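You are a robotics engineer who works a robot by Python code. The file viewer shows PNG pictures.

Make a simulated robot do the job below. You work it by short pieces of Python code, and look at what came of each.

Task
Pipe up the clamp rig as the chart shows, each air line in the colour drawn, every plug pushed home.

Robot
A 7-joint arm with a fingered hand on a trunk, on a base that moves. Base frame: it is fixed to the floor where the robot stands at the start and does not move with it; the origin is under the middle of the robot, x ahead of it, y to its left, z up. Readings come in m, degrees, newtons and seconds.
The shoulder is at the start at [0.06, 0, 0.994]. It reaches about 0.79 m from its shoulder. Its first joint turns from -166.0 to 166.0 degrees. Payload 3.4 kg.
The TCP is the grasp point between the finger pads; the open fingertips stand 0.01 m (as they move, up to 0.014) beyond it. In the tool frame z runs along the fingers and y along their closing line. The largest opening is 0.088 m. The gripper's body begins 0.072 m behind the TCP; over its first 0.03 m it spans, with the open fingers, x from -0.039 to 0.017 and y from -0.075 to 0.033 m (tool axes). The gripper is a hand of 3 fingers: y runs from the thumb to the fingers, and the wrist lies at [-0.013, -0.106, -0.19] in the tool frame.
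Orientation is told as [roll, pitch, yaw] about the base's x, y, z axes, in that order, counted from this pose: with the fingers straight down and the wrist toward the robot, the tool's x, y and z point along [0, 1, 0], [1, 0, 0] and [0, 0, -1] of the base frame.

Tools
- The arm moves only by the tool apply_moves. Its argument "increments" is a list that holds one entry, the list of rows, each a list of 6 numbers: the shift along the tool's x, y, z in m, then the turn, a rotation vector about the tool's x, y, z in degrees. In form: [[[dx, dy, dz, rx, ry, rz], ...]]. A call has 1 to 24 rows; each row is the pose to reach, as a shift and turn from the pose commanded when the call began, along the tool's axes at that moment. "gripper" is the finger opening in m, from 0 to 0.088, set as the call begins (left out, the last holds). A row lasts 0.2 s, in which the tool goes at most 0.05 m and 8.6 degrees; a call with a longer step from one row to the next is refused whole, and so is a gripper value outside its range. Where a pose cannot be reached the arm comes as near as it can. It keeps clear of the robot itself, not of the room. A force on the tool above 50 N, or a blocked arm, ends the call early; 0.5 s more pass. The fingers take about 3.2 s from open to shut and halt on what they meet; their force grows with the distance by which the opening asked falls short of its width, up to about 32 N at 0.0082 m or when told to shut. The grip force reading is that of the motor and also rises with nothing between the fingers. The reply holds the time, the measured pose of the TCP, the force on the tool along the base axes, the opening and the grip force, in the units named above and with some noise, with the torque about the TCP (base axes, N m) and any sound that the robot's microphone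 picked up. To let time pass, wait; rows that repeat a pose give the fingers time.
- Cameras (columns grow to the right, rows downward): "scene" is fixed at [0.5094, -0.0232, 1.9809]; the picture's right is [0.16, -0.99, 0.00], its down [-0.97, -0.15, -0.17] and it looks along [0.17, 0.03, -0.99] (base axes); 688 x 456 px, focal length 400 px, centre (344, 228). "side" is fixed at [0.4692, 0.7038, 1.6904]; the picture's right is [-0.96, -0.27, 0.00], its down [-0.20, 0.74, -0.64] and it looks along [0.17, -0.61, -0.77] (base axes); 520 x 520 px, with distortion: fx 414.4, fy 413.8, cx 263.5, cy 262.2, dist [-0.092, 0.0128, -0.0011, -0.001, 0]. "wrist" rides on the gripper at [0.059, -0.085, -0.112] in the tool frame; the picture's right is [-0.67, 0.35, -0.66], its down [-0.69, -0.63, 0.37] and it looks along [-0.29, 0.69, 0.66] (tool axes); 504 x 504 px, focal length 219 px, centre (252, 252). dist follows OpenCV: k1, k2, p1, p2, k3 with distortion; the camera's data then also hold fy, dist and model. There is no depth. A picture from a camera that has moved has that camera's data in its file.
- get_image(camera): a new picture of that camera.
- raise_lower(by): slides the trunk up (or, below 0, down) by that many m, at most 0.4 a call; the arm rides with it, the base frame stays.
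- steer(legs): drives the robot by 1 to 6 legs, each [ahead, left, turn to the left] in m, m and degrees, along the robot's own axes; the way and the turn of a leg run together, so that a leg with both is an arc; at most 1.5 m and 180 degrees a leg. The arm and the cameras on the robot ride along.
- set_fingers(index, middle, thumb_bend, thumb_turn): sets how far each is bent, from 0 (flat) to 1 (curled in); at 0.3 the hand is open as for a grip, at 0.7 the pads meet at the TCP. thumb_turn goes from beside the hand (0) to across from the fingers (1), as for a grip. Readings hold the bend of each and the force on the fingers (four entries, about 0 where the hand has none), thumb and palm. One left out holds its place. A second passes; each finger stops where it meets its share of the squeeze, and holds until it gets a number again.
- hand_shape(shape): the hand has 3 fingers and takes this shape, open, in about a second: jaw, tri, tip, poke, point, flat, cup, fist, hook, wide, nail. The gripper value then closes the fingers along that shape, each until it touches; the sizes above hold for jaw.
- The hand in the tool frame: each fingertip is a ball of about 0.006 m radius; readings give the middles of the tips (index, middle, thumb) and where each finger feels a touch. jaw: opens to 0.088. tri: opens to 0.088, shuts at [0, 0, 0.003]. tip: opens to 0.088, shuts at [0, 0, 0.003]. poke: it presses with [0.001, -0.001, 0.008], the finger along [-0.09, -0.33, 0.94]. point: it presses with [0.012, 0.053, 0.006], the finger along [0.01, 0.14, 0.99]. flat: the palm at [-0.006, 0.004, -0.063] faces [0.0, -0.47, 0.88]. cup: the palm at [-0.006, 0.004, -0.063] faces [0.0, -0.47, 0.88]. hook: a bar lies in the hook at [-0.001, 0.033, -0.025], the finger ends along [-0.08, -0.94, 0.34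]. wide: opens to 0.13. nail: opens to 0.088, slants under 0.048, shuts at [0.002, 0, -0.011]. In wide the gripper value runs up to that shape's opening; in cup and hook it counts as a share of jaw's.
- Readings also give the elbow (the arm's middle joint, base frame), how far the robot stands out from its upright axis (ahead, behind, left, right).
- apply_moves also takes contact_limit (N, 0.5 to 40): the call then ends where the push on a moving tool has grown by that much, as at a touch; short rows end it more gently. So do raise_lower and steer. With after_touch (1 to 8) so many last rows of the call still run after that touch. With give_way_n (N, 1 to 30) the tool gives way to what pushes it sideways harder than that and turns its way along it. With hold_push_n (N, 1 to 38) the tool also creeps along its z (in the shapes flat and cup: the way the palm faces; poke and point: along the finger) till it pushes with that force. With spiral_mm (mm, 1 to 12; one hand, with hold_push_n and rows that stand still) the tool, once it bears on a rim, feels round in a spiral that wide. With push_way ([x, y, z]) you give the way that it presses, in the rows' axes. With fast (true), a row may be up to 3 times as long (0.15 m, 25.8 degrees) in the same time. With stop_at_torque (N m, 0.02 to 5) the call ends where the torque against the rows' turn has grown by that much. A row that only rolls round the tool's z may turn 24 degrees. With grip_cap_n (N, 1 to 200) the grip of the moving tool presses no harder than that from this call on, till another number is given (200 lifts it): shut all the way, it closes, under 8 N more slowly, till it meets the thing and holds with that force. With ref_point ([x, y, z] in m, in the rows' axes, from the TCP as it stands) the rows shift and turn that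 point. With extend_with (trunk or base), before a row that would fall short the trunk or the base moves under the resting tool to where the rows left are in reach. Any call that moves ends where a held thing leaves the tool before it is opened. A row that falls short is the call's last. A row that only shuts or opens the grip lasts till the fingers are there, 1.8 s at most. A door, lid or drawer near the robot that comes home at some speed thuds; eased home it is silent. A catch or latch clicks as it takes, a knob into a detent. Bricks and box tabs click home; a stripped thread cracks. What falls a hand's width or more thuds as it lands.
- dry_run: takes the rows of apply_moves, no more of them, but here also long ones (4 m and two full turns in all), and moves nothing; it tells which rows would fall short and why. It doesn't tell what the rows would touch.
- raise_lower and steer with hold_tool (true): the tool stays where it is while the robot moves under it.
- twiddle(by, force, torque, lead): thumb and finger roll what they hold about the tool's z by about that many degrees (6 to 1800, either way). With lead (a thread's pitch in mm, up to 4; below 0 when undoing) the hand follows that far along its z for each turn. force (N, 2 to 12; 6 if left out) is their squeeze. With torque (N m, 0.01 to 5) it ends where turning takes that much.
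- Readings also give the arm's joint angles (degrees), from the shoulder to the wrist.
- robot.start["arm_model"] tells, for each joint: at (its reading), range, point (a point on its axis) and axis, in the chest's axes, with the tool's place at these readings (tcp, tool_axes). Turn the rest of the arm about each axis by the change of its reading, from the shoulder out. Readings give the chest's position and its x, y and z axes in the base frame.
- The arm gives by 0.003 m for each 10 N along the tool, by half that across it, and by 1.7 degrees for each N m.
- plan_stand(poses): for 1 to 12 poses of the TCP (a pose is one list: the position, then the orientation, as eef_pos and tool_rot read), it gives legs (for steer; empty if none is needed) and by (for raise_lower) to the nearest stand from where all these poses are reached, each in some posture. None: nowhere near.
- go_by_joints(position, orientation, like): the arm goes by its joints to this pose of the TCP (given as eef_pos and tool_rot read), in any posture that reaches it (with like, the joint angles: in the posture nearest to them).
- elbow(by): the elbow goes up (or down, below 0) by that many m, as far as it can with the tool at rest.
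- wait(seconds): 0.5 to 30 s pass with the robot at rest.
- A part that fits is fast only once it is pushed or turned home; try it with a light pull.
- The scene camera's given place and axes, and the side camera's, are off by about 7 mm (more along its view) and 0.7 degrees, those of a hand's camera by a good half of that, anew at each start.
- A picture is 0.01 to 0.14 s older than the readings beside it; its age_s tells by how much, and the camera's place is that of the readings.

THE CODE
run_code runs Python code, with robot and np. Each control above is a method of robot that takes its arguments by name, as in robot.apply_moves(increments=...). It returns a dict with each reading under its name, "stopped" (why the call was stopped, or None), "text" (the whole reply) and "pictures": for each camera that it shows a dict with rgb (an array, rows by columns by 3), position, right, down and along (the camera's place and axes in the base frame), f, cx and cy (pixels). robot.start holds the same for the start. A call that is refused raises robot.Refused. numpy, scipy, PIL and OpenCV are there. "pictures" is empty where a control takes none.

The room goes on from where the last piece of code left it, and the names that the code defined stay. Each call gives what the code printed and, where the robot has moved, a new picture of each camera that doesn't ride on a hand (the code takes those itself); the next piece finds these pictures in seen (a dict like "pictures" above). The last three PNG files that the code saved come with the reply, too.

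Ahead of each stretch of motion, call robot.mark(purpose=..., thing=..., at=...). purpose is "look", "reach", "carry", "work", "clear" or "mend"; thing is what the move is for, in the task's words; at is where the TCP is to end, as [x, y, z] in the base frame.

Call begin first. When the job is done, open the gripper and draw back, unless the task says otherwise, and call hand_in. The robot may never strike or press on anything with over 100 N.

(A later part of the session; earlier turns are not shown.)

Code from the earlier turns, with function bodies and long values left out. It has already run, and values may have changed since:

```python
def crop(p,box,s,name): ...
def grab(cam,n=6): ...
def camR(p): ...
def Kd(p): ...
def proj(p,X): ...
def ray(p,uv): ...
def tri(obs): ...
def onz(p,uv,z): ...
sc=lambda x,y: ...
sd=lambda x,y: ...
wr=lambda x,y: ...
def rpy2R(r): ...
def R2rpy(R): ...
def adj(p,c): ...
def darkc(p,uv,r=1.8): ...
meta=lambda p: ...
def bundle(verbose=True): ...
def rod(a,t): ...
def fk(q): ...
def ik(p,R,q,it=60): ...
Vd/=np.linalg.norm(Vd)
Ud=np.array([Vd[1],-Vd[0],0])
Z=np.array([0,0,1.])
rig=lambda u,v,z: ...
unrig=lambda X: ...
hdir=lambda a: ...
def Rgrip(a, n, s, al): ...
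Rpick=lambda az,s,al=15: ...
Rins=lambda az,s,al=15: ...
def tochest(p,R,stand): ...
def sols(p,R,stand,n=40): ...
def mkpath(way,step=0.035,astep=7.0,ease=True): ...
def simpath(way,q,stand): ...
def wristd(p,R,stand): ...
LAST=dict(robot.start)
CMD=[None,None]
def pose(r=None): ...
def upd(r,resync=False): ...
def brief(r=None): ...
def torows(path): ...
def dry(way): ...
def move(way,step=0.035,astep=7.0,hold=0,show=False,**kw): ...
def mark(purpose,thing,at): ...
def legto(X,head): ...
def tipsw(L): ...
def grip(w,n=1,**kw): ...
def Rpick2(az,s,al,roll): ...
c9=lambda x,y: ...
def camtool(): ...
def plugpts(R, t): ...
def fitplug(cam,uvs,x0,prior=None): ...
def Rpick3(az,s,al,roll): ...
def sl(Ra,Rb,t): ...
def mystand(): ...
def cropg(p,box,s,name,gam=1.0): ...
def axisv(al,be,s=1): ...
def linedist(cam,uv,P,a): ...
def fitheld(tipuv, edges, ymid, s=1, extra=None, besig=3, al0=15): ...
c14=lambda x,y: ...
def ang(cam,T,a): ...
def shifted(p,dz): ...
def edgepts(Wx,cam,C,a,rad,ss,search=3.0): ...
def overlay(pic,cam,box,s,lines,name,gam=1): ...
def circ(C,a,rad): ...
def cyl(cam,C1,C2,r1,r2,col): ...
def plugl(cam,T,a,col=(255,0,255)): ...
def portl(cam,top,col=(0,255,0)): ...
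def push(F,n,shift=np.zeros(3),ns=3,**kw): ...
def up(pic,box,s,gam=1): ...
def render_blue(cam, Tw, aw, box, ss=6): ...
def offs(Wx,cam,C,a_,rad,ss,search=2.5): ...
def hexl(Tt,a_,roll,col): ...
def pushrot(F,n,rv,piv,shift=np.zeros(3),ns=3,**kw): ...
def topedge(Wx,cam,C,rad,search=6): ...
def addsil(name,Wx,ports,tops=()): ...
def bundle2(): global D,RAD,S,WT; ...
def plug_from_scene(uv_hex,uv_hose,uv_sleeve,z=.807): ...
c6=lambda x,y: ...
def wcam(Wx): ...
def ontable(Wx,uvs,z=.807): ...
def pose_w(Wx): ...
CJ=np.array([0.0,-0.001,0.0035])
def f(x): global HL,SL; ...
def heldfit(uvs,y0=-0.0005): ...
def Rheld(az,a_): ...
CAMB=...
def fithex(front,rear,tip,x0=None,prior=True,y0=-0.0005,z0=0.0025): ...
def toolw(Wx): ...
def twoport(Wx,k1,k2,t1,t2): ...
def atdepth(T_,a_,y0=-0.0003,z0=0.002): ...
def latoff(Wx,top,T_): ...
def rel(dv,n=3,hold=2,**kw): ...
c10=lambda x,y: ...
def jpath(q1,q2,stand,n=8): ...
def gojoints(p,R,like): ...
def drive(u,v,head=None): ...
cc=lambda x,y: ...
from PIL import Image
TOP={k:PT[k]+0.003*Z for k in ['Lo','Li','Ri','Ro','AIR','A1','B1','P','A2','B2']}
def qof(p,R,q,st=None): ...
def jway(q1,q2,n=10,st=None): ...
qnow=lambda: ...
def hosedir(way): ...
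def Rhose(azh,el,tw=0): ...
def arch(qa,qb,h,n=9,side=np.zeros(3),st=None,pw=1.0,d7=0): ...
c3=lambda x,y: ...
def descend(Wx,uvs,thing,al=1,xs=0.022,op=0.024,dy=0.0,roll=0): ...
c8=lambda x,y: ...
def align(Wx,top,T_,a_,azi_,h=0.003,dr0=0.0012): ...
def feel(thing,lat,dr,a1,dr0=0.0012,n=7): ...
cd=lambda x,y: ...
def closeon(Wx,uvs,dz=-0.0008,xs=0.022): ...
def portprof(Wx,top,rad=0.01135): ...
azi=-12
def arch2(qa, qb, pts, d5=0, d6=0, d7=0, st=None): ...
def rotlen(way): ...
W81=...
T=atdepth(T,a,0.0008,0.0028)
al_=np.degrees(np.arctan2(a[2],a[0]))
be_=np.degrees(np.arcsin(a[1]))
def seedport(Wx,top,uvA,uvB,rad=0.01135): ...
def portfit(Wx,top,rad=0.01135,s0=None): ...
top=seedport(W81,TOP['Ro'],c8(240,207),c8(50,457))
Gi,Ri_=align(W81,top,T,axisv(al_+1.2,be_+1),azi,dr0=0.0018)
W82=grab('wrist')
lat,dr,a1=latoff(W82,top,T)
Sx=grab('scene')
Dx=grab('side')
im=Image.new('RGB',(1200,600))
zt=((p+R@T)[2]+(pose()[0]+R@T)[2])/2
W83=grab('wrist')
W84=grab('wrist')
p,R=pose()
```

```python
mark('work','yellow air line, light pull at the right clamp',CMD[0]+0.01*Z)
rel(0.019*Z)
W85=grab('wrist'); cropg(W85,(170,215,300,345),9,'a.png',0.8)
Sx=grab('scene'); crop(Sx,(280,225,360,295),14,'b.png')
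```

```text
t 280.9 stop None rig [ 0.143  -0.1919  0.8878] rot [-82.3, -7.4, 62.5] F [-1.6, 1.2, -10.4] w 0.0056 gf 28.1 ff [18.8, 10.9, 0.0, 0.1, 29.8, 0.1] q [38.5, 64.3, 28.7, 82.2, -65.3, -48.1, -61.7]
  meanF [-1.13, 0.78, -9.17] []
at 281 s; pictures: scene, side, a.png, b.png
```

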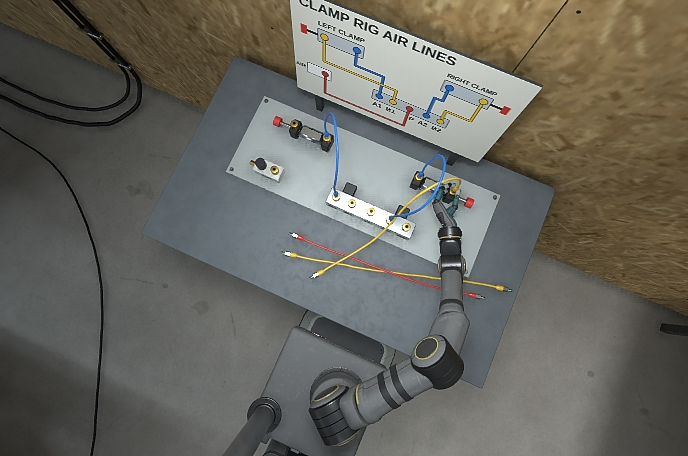

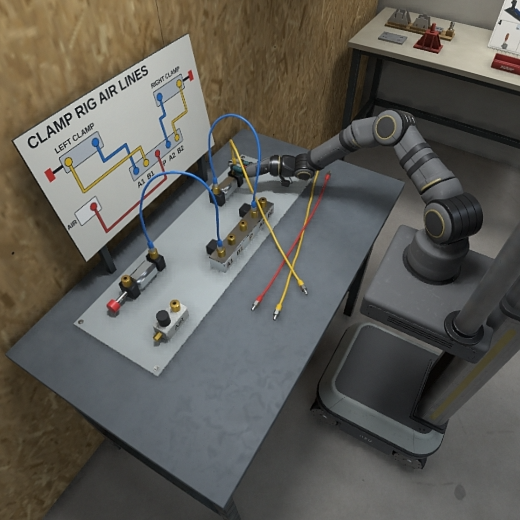

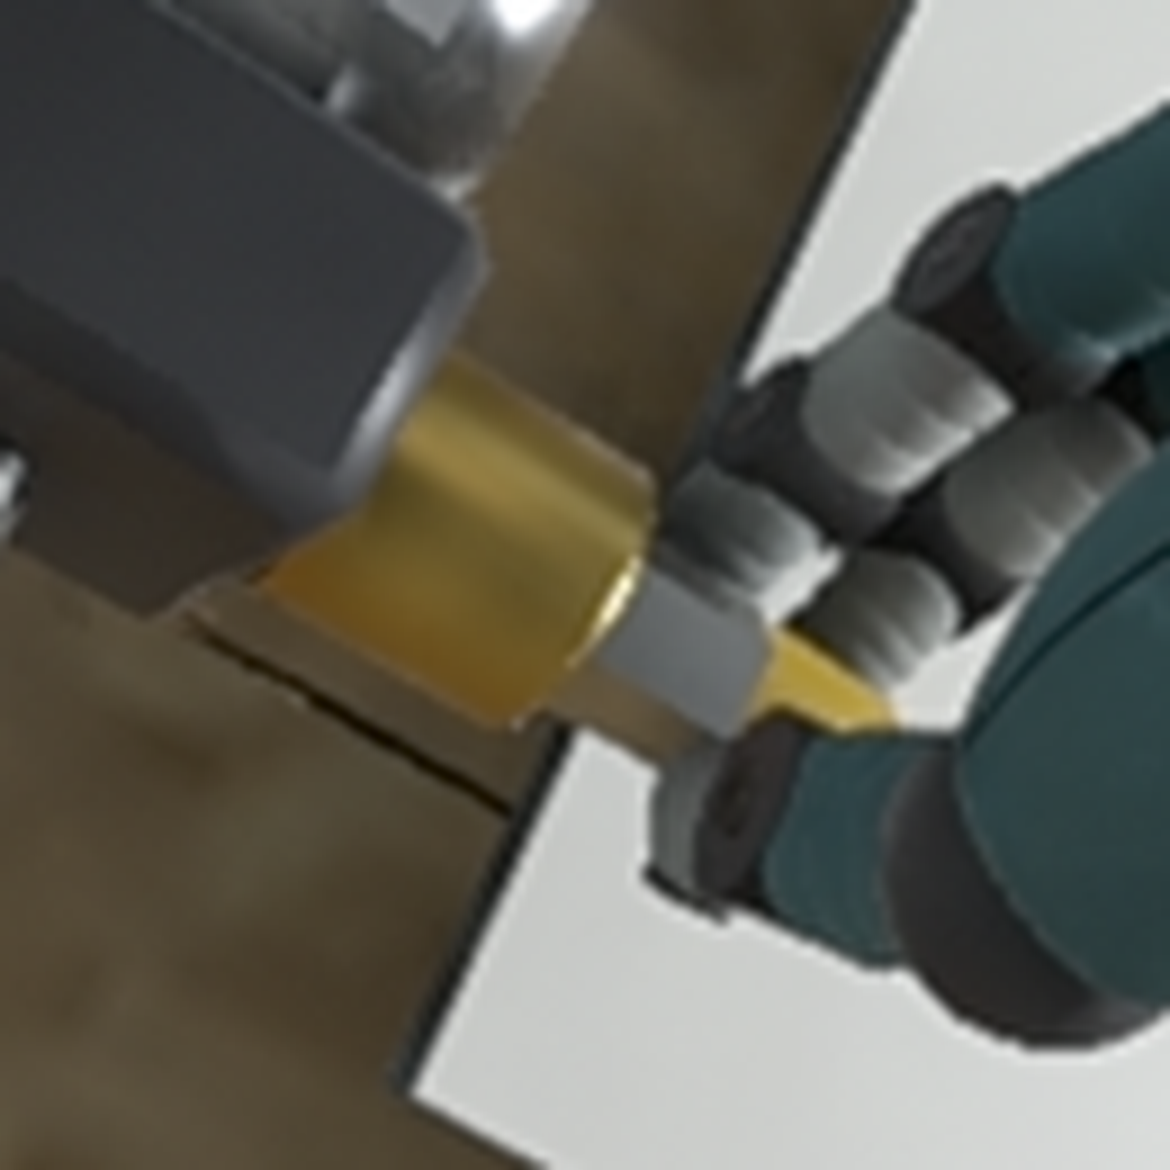

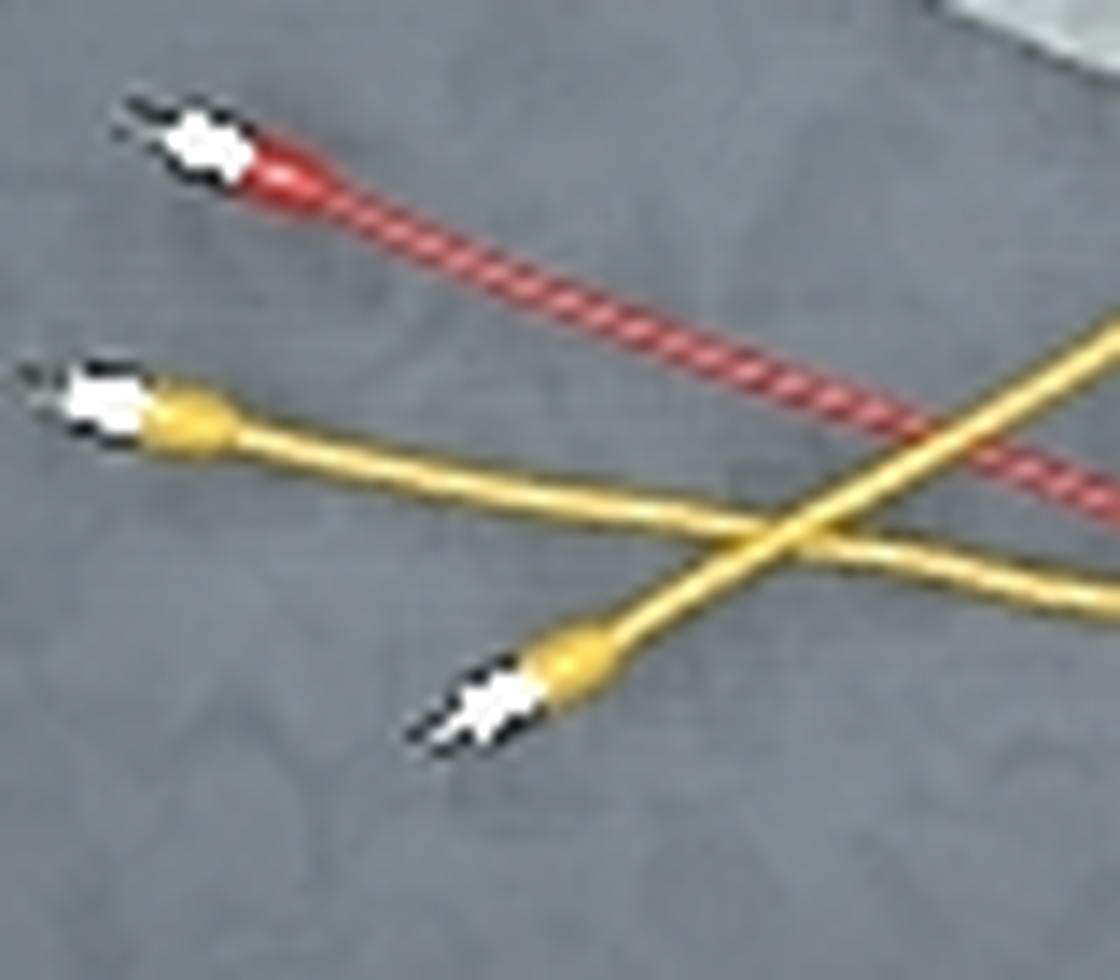

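```python
cs=lambda x,y:(280+x/14,225+y/14)
sh,az=plug_from_scene(cs(495,705),cs(680,598),cs(572,665))
YL=plug_from_scene(cs(108,402),cs(300,450),cs(192,420)); RL=plug_from_scene(cs(208,146),cs(400,235),cs(288,178))
Rg=Rpick2(az,1,1.5,0); Rg=rod(hdir(az),np.radians(1.5))@Rg; print(Rg[2,1])
G=sh-.022*hdir(az)-Rg@CJ; G[2]=0.8115; H=G+0.035*Z
CMD[0]=pose()[0]+0.002*Z; p,R=CMD
B=p-0.035*hdir(azi)+0.025*Z-0.005*Vd
c_,h_=mystand(); st2=(c_-0.08*Ud,h_)
qB=qof(B,R,qnow())[0]
way=[(rig(-0.05,-0.19,0.95),sl(R,Rg,0.25)),(rig(-0.15,-0.09,0.94),sl(R,Rg,0.65)),(H+0.05*Z+0.01*Ud-0.03*Vd,sl(R,Rg,0.95)),(H,Rg)]
q,mm,ee,qs=simpath([(B-0.08*Ud,R)]+way,qB,st2); print(qs.round(),mm,ee); hosedir(way)
```

```text
shoulder [-0.2403  0.08    0.807 ] az 143.99119413545853
shoulder [-0.2116  0.1837  0.807 ] az 99.94124913446853
shoulder [-0.1524  0.1874  0.807 ] az 89.05082521449579
-0.02617694830787315
[[  46.   47.   31.  103.  -61.  -47.  -60.]
 [  49.   40.   33.  109.  -62.  -43.  -53.]
 [  51.   34.   34.  113.  -64.  -40.  -45.]
 [  53.   29.   35.  116.  -68.  -37.  -36.]
 [  54.   24.   37.  119.  -72.  -34.  -26.]
 [  54.   20.   38.  122.  -76.  -31.  -16.]
 [  54.   16.   40.  124.  -81.  -29.   -4.]
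 [  53.   12.   41.  126.  -87.  -27.    9.]
 [  52.    8.   42.  128.  -95.  -26.   23.]
 [  49.    6.   43.  128. -103.  -25.   37.]
 [  47.    5.   44.  128. -111.  -25.   52.]
 [  43.    5.   45.  129. -118.  -24.   66.]
 [  39.    6.   46.  128. -126.  -23.   79.]
 [  33.   10.   45.  127. -134.  -21.   93.]
 [  27.   15.   43.  126. -139.  -19.  101.]
 [  22.   24.   42.  125. -141.  -12.  103.]] 18.44327508455308 0.00019931598473527042
[-0.05 -0.19  0.95] hose az -35.0 el 60.0 camz 0.924
[-0.15 -0.09  0.94] hose az -33.0 el 27.0 camz 0.994
[-0.212  0.038  0.897] hose az -35.0 el 3.0 camz 0.997
[-0.222  0.068  0.846] hose az -36.0 el -1.0 camz 0.953
at 281 s; pictures: none, as the robot has not moved
```

```python
base0=unrig(c_)[:2]; print(base0)
w1=[(B,R),(rig(0.02,-0.20,0.94),sl(R,Rg,0.1)),(rig(-0.07,-0.21,0.96),sl(R,Rg,0.35))]
q1,mm,ee,qs=simpath([tuple(CMD)]+w1,qnow(),mystand()); print(q1.round(),mm)
a=axisv(3,-6); T=np.array([0.036,-0.002,0.003])
for bu,bv in ((-0.64,0.04),(-0.64,0.12),(-0.62,0.12)):
    d=(bu-base0[0])*Ud+(bv-base0[1])*Vd; st2=(c_+d,h_); P=w1[-1][0]+d
    way=[(P,w1[-1][1]),(H+0.05*Z+0.01*Ud,sl(R,Rg,0.9)),(H,Rg),(G,Rg)]
    q,mm,ee,qs=simpath(way,q1,st2); print(bu,bv,unrig(P),'pick',q.round(),mm,ee)
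    Rb=Rheld(-10,a); Gb=TOP['B2']+0.012*Z-Rb@T
    way=[(G,Rg),(G+0.03*Z,Rg),(rig(-0.19,0.0,0.90),sl(Rg,Rb,0.2)),(rig(-0.09,-0.10,0.96),sl(Rg,Rb,0.7)),(Gb+0.03*Z,Rb),(Gb,Rb)]
    q,mm,ee,qs=simpath(way,q,st2); print('    B2',q.round(),mm,ee)
```

```text
[-0.5613 -0.1185]
[ 64.   9.  34. 133. -80. -46. -17.] 14.212136767917144
-0.64 0.04 [-0.1487 -0.0515  0.96  ] pick [  48.   30.   39.  127. -137.  -23.   72.] 10.938938179399486 0.00012551698123625243
    B2 [ 70.  67.  50.  94. -93. -43. -61.] 18.249938687950362 0.0001590332760926276
-0.64 0.12 [-0.1487  0.0285  0.96  ] pick [  52.   31.   30.  121. -140.  -34.   66.] 14.059368533570137 0.00010100833117774866
    B2 [  71.   72.   47.   79. -109.  -49.  -44.] 24.619507265298978 0.000141365998661
-0.62 0.12 [-0.1287  0.0285  0.96  ] pick [  56.   28.   32.  125. -139.  -33.   63.] 12.812163101418264 9.159554186715566e-05
    B2 [  73.   68.   45.   84. -105.  -51.  -47.] 20.223162099066954 0.0001249736467198787
at 281 s; pictures: none, as the robot has not moved
```

```python
mark('clear','yellow air line, plug in the right clamp',w1[-1][0])
grip(0.032,1,grip_cap_n=10)
r=move(w1)
if not r['stopped']:
    mark('reach','yellow air line, plug for B2',H)
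    drive(-0.62,0.12)
    way=[(H+0.05*Z+0.015*Ud-0.005*Vd,sl(CMD[1],Rg,0.85)),(H,Rg)]
    q,mm,ee,qs=simpath([tuple(CMD)]+way,qnow(),mystand()); print(q.round(),mm,ee)
    if mm>2: move(way,hold=1)
    W86=grab('wrist'); cropg(W86,(150,230,280,360),9,'a.png',0.8)
```

```text
t 282.9 stop None rig [ 0.1415 -0.193   0.889 ] rot [-82.3, -7.4, 62.5] F [0.3, -0.3, -0.2] w 0.0321 gf 0.1 ff [0.0, 0.0, 0.0, 0.0, 0.1, 0.0] q [38.4, 64.3, 28.6, 82.2, -65.4, -48.1, -61.6]
  tips [[0.0046, 0.0217, 0.0023], [-0.01, 0.0224, 0.0031], [-0.0017, -0.0227, 0.0021]] touch None
t 285.4 stop None rig [-0.0703 -0.2105  0.963 ] rot [-52.5, -8.1, 52.9] F [0.1, -0.2, -0.4] w 0.0325 gf 0.1 ff [0.0, 0.0, 0.0, 0.0, 0.1, 0.0] q [60.4, 8.9, 30.3, 132.1, -80.5, -46.2, -16.3]
   off cmd [-0.0004 -0.0004  0.003 ] [ 0.1276  0.3479 -0.1292]
base [-0.6254  0.1194  1.0336] [0.1723, 0.2072, -14.7] None
[  51.   21.   27.  124. -137.  -39.   66.] 15.243979416426043 0.00011881922683728621
t 290.0 stop None rig [-0.2223  0.0672  0.8479] rot [1.6, 1.3, 39.3] F [0.1, 0.5, -0.5] w 0.0325 gf 0.0 ff [0.0, 0.0, 0.1, 0.0, 0.0, 0.0] q [49.3, 20.9, 25.1, 124.2, -136.1, -40.2, 65.4]
   off cmd [-0.0006 -0.0005  0.0014] [ 0.204  -0.0914 -0.0184]
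at 290 s; pictures: scene, side, a.png
```

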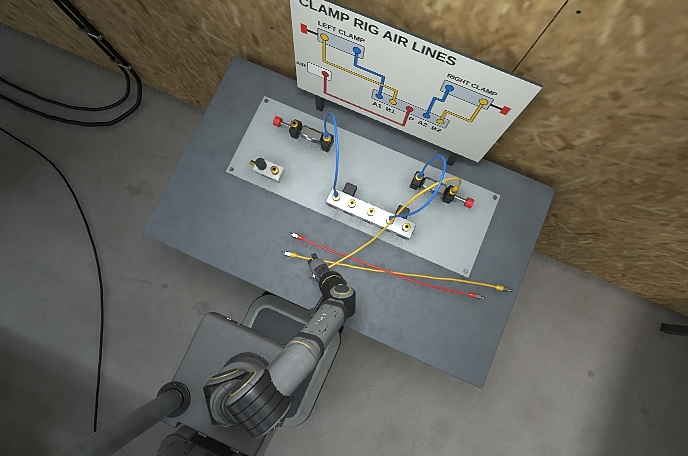

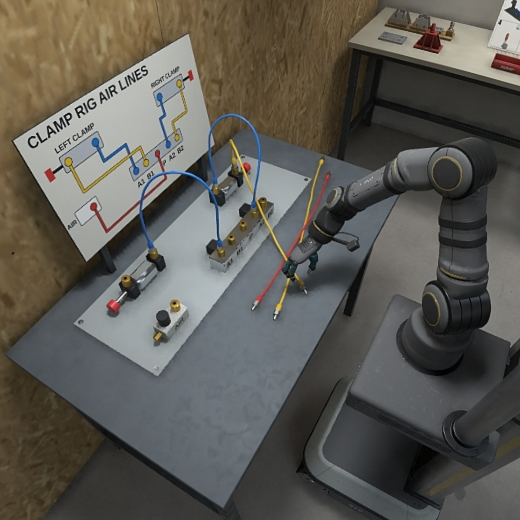

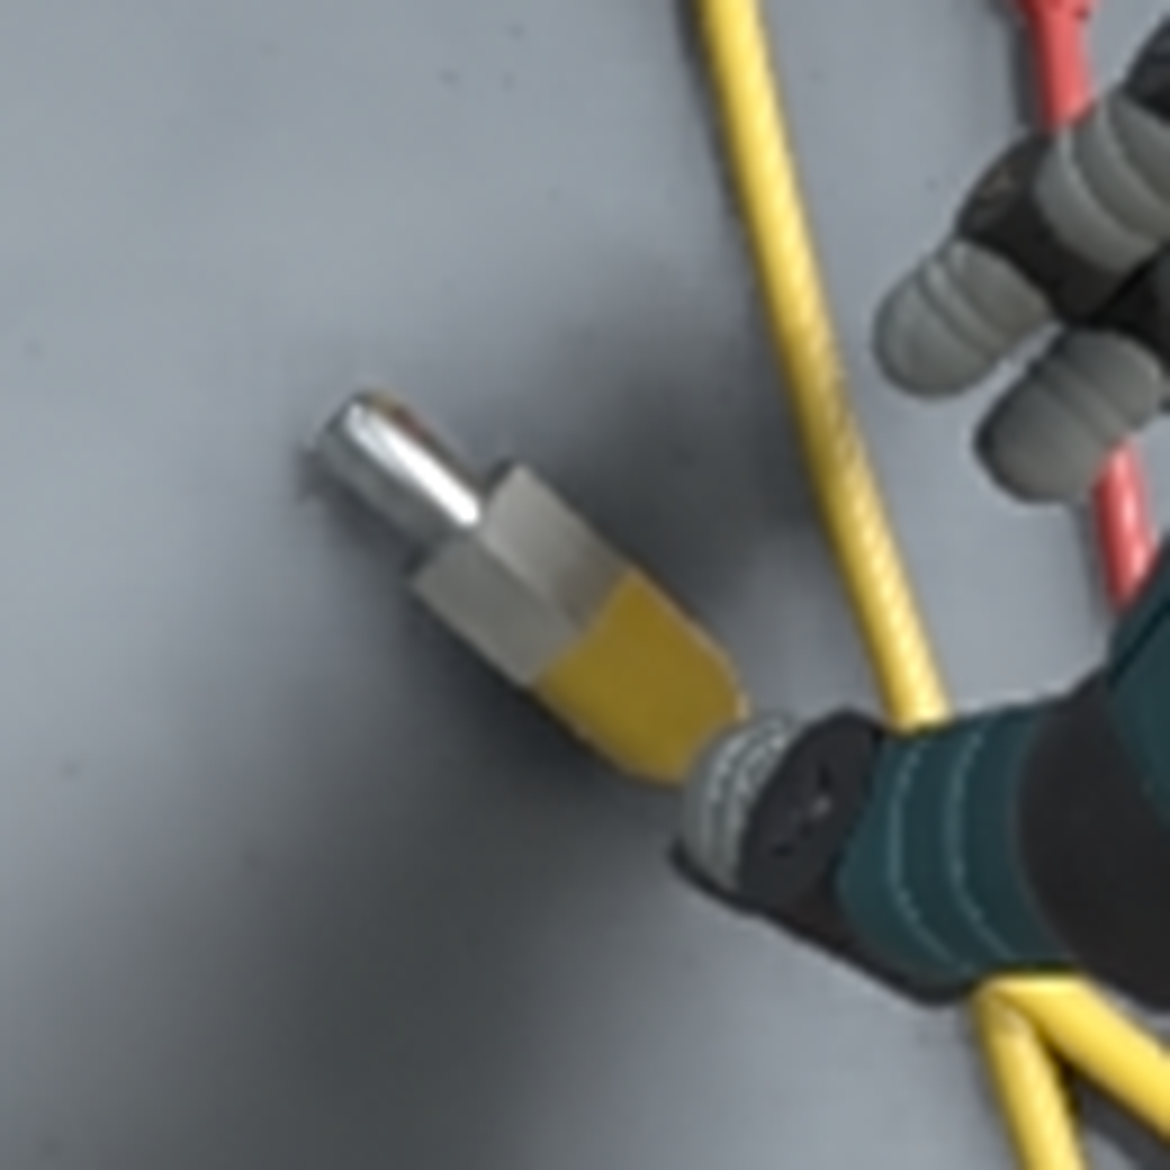

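```python
def Rpk(az_,al=1.5,fl=1.5): return rod(hdir(az_),np.radians(fl))@Rpick2(az_,1,al,0)
def descend(Wx,uvs,thing,al=1.5,xs=0.0222,op=0.023,dy=0.0,others=(),go=True,daz=0):
    sh_,az_=ontable(Wx,uvs)
    Rg_=Rpk(az_+daz,al); G_=sh_-xs*hdir(az_)-Rg_@CJ+dy*Rg_[:,1]; G_[2]=0.8118
    if len(others):
        P_=np.array([Rg_.T@(onz(wcam(Wx),u,0.803)-G_) for u in others])[:,:2]; L_=np.concatenate([np.linspace(P_[i],P_[i+1],30) for i in range(len(P_)-1)])
        cl=[np.linalg.norm(L_-f_,axis=1).min() for f_ in ([.005,op/2+.006],[-.009,op/2+.006],[0,-op/2-.007])]; print('clearance',np.round(cl,4)); go=go and min(cl)>0.0105
    if not go: return sh_,az_
    pw=pose_w(Wx); print('cmd-meas',CMD[0]-pw); CMD[0]=pw
    mark('reach',thing,G_)
    move([(G_+0.014*Z,Rg_),(G_,Rg_)],step=0.012,gripper=op)
    push(3,3)
    return sh_,az_
sh,az=descend(W86,[cc(411,585),cc(476,533),cc(519,461),cc(527,690),cc(590,635),cc(637,563),cc(338,412)],'yellow air line, plug for B2',dy=-0.0008,others=[cc(780,250),cc(850,500),cc(915,710),cc(1010,1030)],daz=1.5)
W87=grab('wrist'); cropg(W87,(170,230,300,360),9,'a.png',0.8)
```

```text
shoulder [0.5388 0.0711 0.8071] axis [-0.6216  0.7833  0.0004] eul [-178.7761   -0.0206  128.4357] rms 0.7274421983545929
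rig [-0.2372  0.0802  0.8071] az 143.11092146000922
clearance [0.0247 0.0158 0.0493]
cmd-meas [ 0.001   0.0004 -0.0016]
t 291.5 stop None rig [-0.2177  0.068   0.8108] rot [1.6, 1.2, 39.8] F [0.1, 0.7, 0.2] w 0.0208 gf 0.1 ff [0.1, 0.0, 0.0, 0.0, 0.2, 0.1] q [50.1, 29.1, 26.4, 122.8, -136.6, -34.6, 61.9]
   off cmd [ 0.0018  0.0006 -0.001 ] [ 0.269  -0.1662 -0.1381]
t 292.4 stop None rig [-0.2187  0.0689  0.8096] rot [1.5, 1.3, 39.8] F [0.8, 0.7, 3.4] w 0.0229 gf 0.0 ff [0.0, 3.2, 0.0, 0.0, 0.1, 0.1] q [50.2, 29.2, 26.5, 122.9, -136.3, -34.3, 61.6]
  meanF [-0.09, -0.33, 1.3] touch [None, [-0.0107, 0.0151, 0.0086], None] | []
at 292 s; pictures: scene, side, a.png
```

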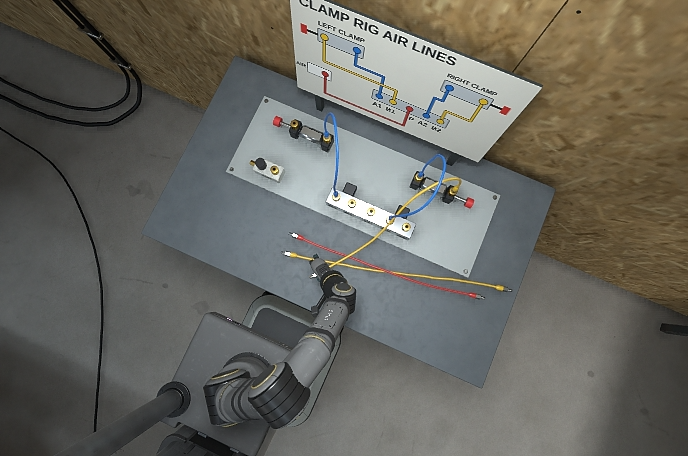

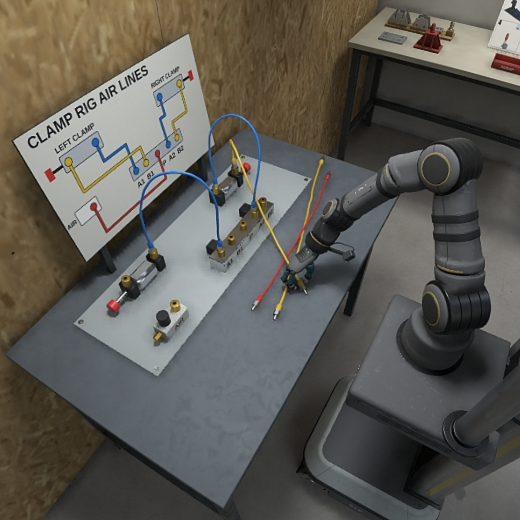

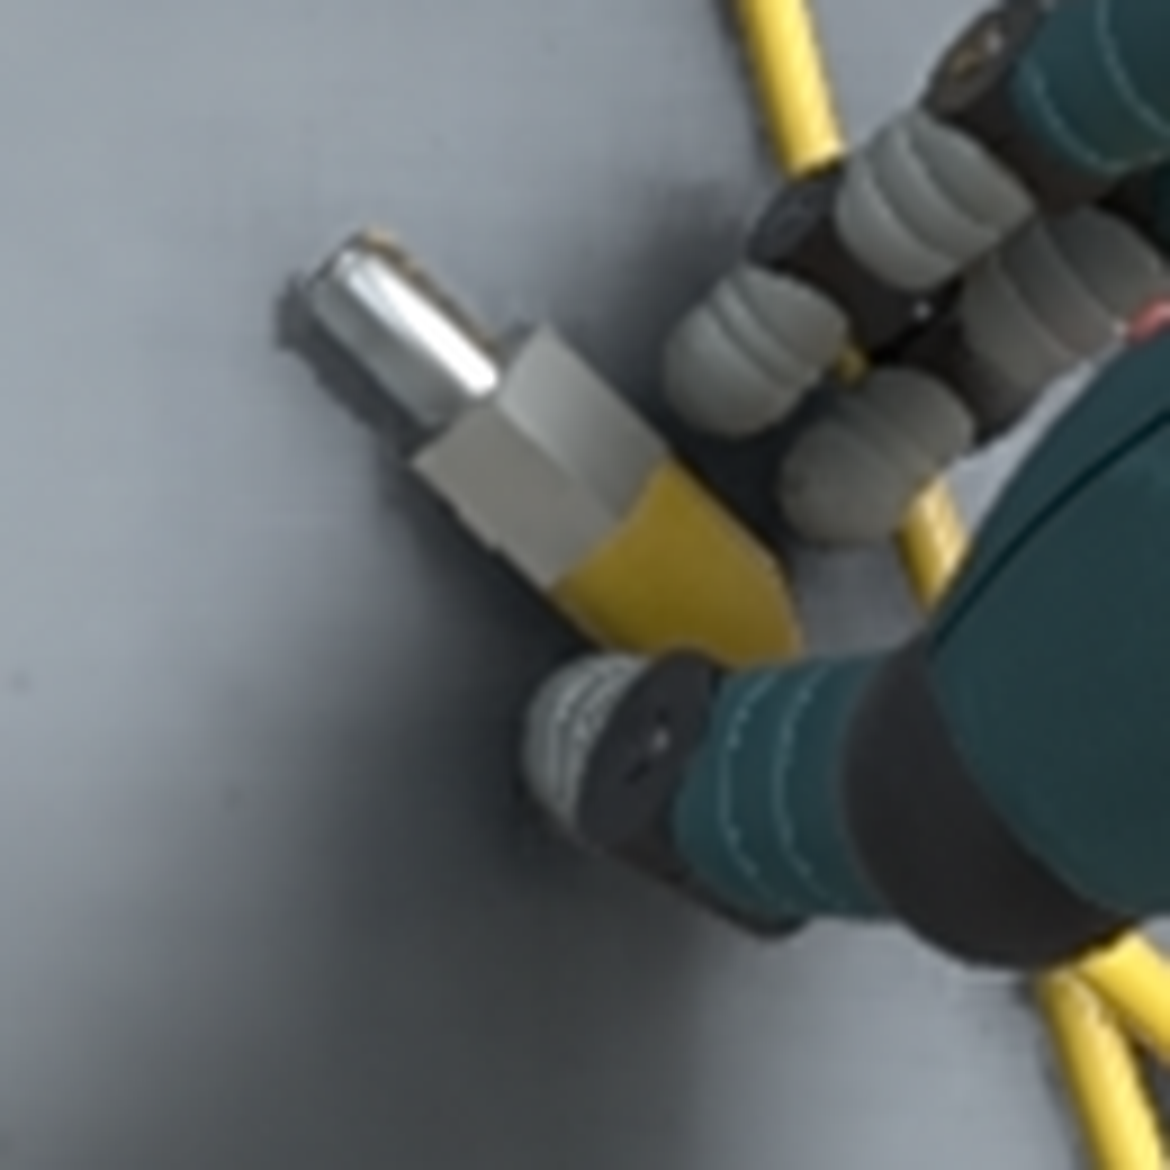

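```python
def take(Wx,uvs,thing,at,xs=0.0222):
    s5,a5=ontable(Wx,uvs); p_,R_=toolw(Wx); x_=R_.T@(s5-p_); print('shoulder in tool',x_,R_.T@hdir(a5))
    if abs(x_[0]-xs)>0.003: return False
    push(5,4,(x_[0]-xs)*hdir(a5),1,gripper=0.016)
    rel(0.0008*Z,n=1,hold=2,gripper=0.0,grip_cap_n=10); print(LAST['fingertips'],LAST.get('touch'))
    if LAST['grip_width']<0.0078: return False
    mark('carry',thing,at); p_,R_=CMD; move([(p_+0.02*Z,R_)],step=0.007); print(LAST['fingertips'],LAST.get('touch')); return True
top=TOP['B2']
take(W87,[c9(412,462),c9(494,398),c9(545,322),c9(545,592),c9(622,524),c9(672,450),c9(338,254)],'yellow air line, plug for B2',top+0.05*Z)
W88=grab('wrist'); cropg(W88,(170,230,300,360),9,'a.png',0.8)
```

```text
shoulder [0.5403 0.0709 0.8071] axis [-0.5981  0.8014 -0.0005] eul [179.7368   0.0297 126.7375] rms 0.6359109641223799
rig [-0.2358  0.0803  0.8071] az 141.4127070711021
shoulder in tool [0.0219 0.0008 0.0049] [0.9983 0.0546 0.0224]
t 294.0 stop None rig [-0.2184  0.0689  0.8091] rot [1.6, 1.3, 39.6] F [0.4, -0.7, 4.4] w 0.0153 gf 1.6 ff [2.4, 2.9, 0.1, 0.0, 1.3, 0.0] q [50.1, 29.4, 26.5, 122.8, -136.3, -34.3, 61.5]
  meanF [0.5, 0.19, 4.43] touch [[0.0078, 0.0113, 0.0067], [-0.0125, 0.0094, 0.0094], [0.0023, -0.0093, 0.0061]] | []
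t 295.0 stop None rig [-0.2182  0.0686  0.8091] rot [1.6, 1.3, 39.7] F [1.2, 0.8, 3.5] w 0.0136 gf 10.0 ff [7.4, 2.4, 0.1, 0.1, 6.7, 0.0] q [50.1, 29.4, 26.4, 122.7, -136.4, -34.4, 61.6]
  meanF [0.39, 1.08, 3.5] []
[[0.0045, 0.0137, 0.0033], [-0.0095, 0.011, 0.0019], [0.0003, -0.0095, 0.0018]] [[0.0055, 0.0115, 0.0053], [-0.0087, 0.0087, 0.0043], [0.0002, -0.0049, 0.0022]]
t 296.2 stop None rig [-0.2202  0.0681  0.8284] rot [1.6, 1.4, 39.8] F [-0.1, 0.5, 0.0] w 0.0131 gf 9.8 ff [4.8, 1.3, 0.1, 0.0, 6.7, 0.0] q [49.6, 25.4, 25.9, 123.2, -136.7, -37.3, 63.9]
   off cmd [-0.002   0.     -0.0007] [ 0.1408 -0.0127 -0.1382]
[[0.0045, 0.0137, 0.0033], [-0.0087, 0.0104, 0.0034], [0.0003, -0.0095, 0.0018]] [[0.0052, 0.0097, 0.0018], [-0.0074, 0.007, 0.002], [0.0002, -0.0045, 0.0014]]
at 296 s; pictures: scene, side, a.png
```

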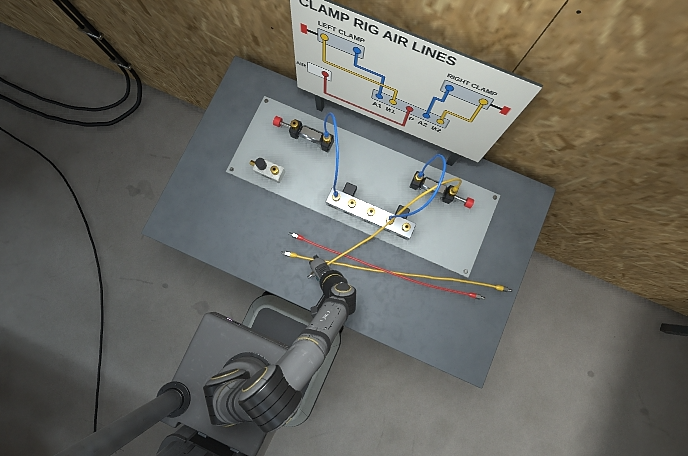

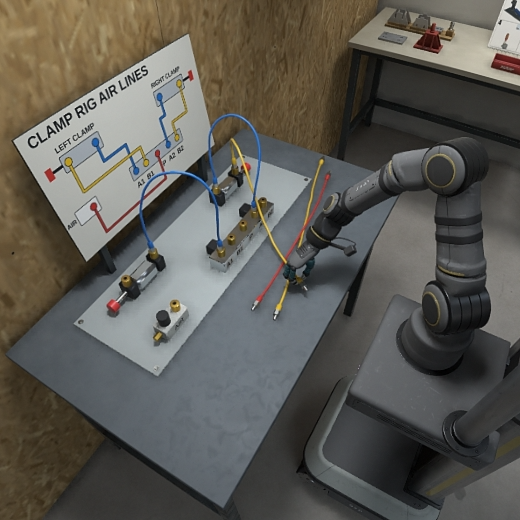

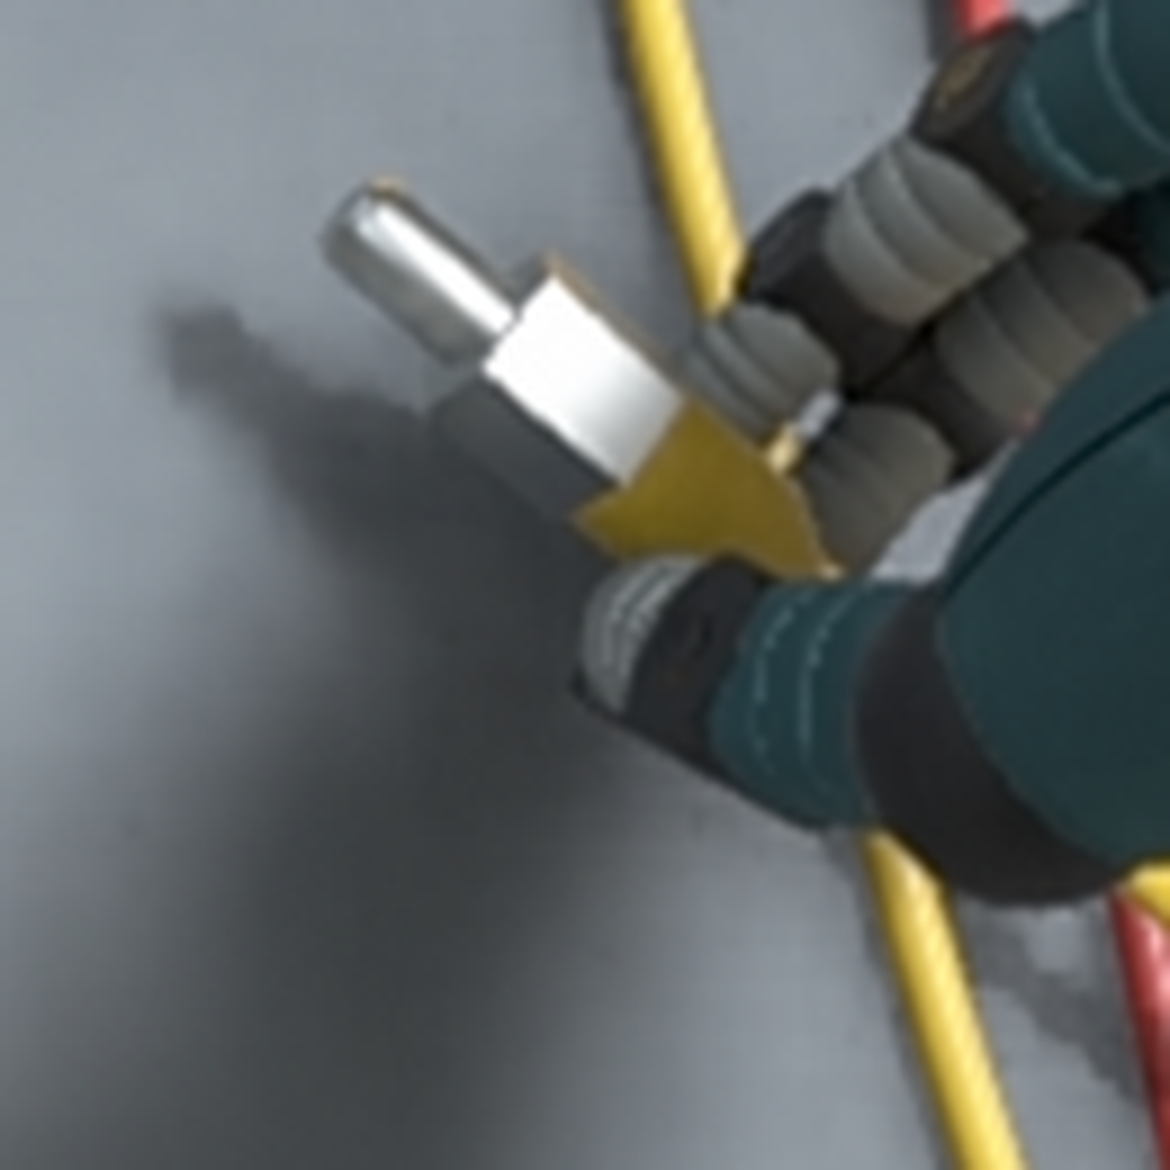

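```python
azi=-4
fr={0:c9(428,418),60:c9(483,368),120:c9(553,278),180:c9(552,250)}; re={0:c9(560,530),60:c9(625,486),120:c9(690,398)}
T,a=fithex(fr,re,c9(346,208),prior=False); T=atdepth(T,a,0.0022,0.0018); print(T)
a=axisv(3.5,-1); Ri_=Rheld(azi,a); Gi=top+0.012*Z-Ri_@T
CMD[0]=pose_w(W88)
way=[(rig(-0.235,-0.03,0.885),Rhose(-40,5,3)),(rig(-0.21,-0.14,0.93),Rhose(-42,25,10)),(rig(-0.12,-0.17,0.955),Rhose(-45,58,28)),(Gi+0.018*Z-0.03*Ud-0.018*Vd,Ri_),(Gi,Ri_)]
hosedir(way)
q,mm,ee,qs=simpath([tuple(CMD)]+way,qnow(),mystand()); print(qs[::2].round(),q.round(),mm,ee); r=dry(way); print(r['text'])
if r['text'].startswith('every row') and mm>3 and q[1]<85:
    mark('carry','yellow air line, plug for B2',Gi)
    move(way,step=0.033,astep=6,grip_cap_n=15,hold=1)
    W89=grab('wrist'); cropg(W89,(170,215,300,345),9,'a.png',0.8); print(LAST['fingertips'],LAST.get('touch'))
```

```text
tip [0.0384 0.0028 0.002 ] at x=0 [ 0.      0.0031 -0.001 ] al 4.5 be -0.4 rms 0.79
[0.0381 0.0038 0.0033]
[-0.235 -0.03   0.885] hose az -40.0 el 5.0 camz 0.977
[-0.21 -0.14  0.93] hose az -42.0 el 25.0 camz 0.981
[-0.12  -0.17   0.955] hose az -45.0 el 58.0 camz 0.92
[-0.038 -0.13   0.938] hose az -20.0 el 86.0 camz 0.862
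[-0.008 -0.112  0.92 ] hose az -20.0 el 86.0 camz 0.844
[[  57.   20.   25.  124. -135.  -43.   59.]
 [  65.   18.   22.  119. -134.  -51.   51.]
 [  71.   21.   21.  111. -130.  -55.   40.]
 [  76.   24.   23.  108. -123.  -57.   26.]
 [  79.   29.   25.  104. -117.  -58.   13.]
 [  80.   36.   29.  100. -111.  -58.    0.]
 [  79.   43.   32.   96. -107.  -59.  -13.]
 [  77.   49.   34.   92. -107.  -60.  -24.]
 [  74.   57.   36.   86. -109.  -62.  -35.]
 [  66.   66.   36.   76. -109.  -59.  -41.]] [  66.   66.   36.   76. -109.  -59.  -41.] 22.861703473583376 7.910280279445434e-05
every row is in reach
fingertips at the last pose, as now bent (base frame): [[0.72, -0.162, 0.915], [0.72, -0.165, 0.929], [0.712, -0.183, 0.92]]
t 301.0 stop None rig [-0.0057 -0.1132  0.9206] rot [-86.3, -1.2, 71.1] F [0.2, 0.3, -0.8] w 0.0113 gf 15.3 ff [7.9, 2.4, 0.1, 0.0, 11.8, 0.0] q [65.3, 66.2, 36.6, 75.7, -109.3, -58.9, -40.9]
   off cmd [ 0.0019 -0.0014  0.0005] [ 0.2538  0.1248 -0.1598]
[[0.0062, 0.0117, 0.0031], [-0.0087, 0.0104, 0.0034], [-0.0002, -0.0072, 0.0018]] [[0.0063, 0.0096, 0.0021], [-0.0072, 0.0068, 0.0021], [0.0017, -0.0047, 0.0013]]
at 302 s; pictures: scene, side, a.png
```

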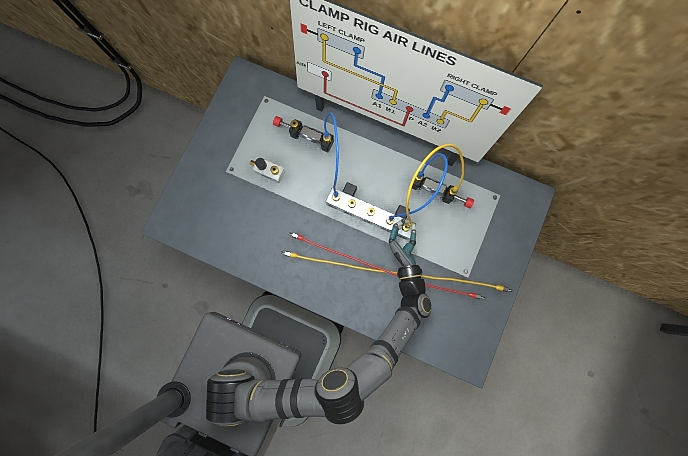

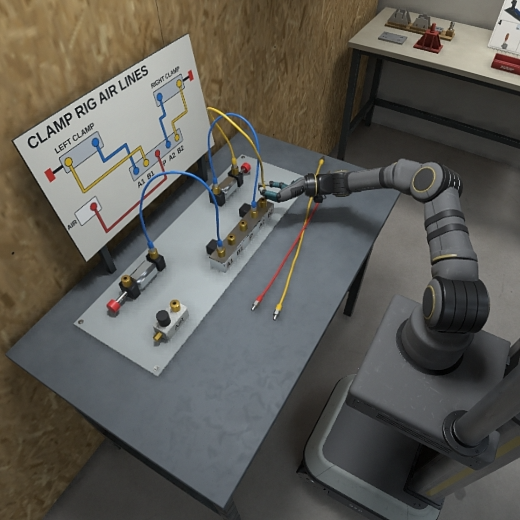

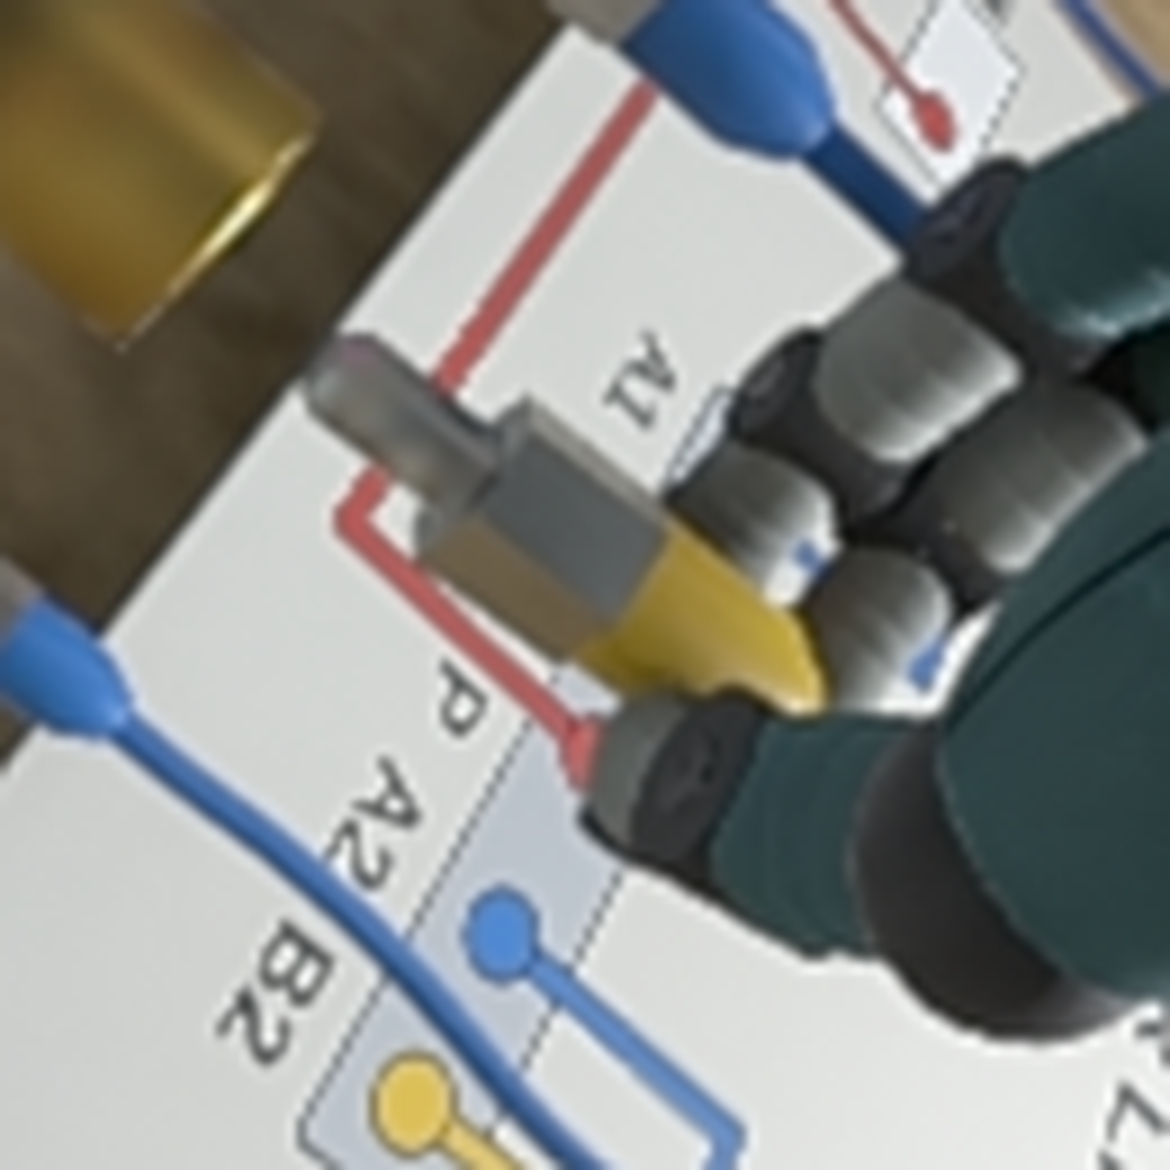

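```python
fr={-60:c8(413,520),0:c8(422,555),60:c8(478,510),120:c8(534,427),180:c8(527,396)}; re={0:c8(556,662),60:c8(620,623),120:c8(676,533)}
T,a=fithex(fr,re,c8(325,358),prior=False); T=atdepth(T,a,0.0022,0.0018); print(T)
top=seedport(W89,TOP['B2'],c8(322,112),c8(118,348)); off=top-TOP['B2']; print(unrig(top))
lat,dr,a1=latoff(W89,top,T)
for k in ('A2','P','B1'): twoport(W89,'B2',k,top,TOP[k]+off)
Gi,Ri_=align(W89,top,T,a,azi,dr0=0.0005)
print(unrig(Gi-0.02*Z+CAMB@Ri_.T).min(0),unrig(Gi-0.02*Z+CAMB@Ri_.T).max(0))
if abs(lat)<0.005 and abs(dr)<0.005:
    move([(Gi,Ri_)],step=0.005,astep=2.5,hold=1)
    W90=grab('wrist'); cropg(W90,(170,215,300,345),9,'a.png',0.8); lat,dr,a1=latoff(W90,top,T)
    for k in ('A2','P','B1'): twoport(W90,'B2',k,top,TOP[k]+off)
```

```text
tip [0.038  0.0027 0.0047] at x=0 [0.     0.0057 0.0028] al 2.9 be -4.6 rms 1.13
[0.0385 0.0009 0.0024]
range by corners 0.1500379549120238 nominal 0.14896083606313007
[-0.0072 -0.1071  0.87  ]
tip [-0.0077 -0.1102  0.881 ] left of port by -2.45 mm range tip 0.1468 port(by width) 0.1516 [1.14 1.51]
B2 by pair [-0.0082 -0.1076] by width [-0.005  -0.1055  0.87  ] A2 [-0.007  -0.0568  0.87  ] dia 0.022131759954994293 0.022513504665901074 [1.14 1.51 0.66 3.5 ]
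B2 by pair [-0.0072 -0.1069] by width [-0.005  -0.1055  0.87  ] P [-0.006   0.0045  0.87  ] dia 0.022315042157344693 0.022548306859439326 [1.14 1.51 2.42 2.58]
B2 by pair [-0.0021 -0.1035] by width [-0.005  -0.1055  0.87  ] B1 [-0.0101  0.0499  0.87  ] dia 0.02322738959488036 0.024275046785576324 [1.14 1.51 2.43 2.83]
[-0.1568 -0.2102  0.8081] [-0.1172 -0.1711  0.8456]
t 302.4 stop None rig [-0.0033 -0.1098  0.9119] rot [-87.3, -4.7, 71.3] F [0.5, 0.2, -0.8] w 0.0113 gf 14.9 ff [8.1, 2.5, 0.0, 0.0, 11.9, 0.0] q [64.9, 69.3, 36.9, 73.9, -108.3, -60.5, -40.7]
   off cmd [ 0.0018 -0.0011  0.0006] [ 0.0016 -0.2461  0.1927]
tip [-0.0039 -0.1051  0.8738] left of port by -0.08 mm range tip 0.1458 port(by width) 0.1401 [2.1  1.72]
B2 by pair [-0.0079 -0.1076] by width [-0.0087 -0.1081  0.87  ] A2 [-0.0099 -0.0602  0.87  ] dia 0.02286228029570762 0.02312307977704238 [2.1  1.72 0.67 4.37]
B2 by pair [-0.0069 -0.1069] by width [-0.0087 -0.1081  0.87  ] P [-0.0059  0.0043  0.87  ] dia 0.023058762760073025 0.022569172192270143 [2.1  1.72 3.74 3.84]
B2 by pair [-0.0039 -0.1051] by width [-0.0087 -0.1081  0.87  ] B1 [0.0003 0.0726 0.87  ] dia 0.023618217085054505 0.022026562050662 [2.1  1.72 1.12 3.44]
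at 303 s; pictures: scene, side, a.png
```

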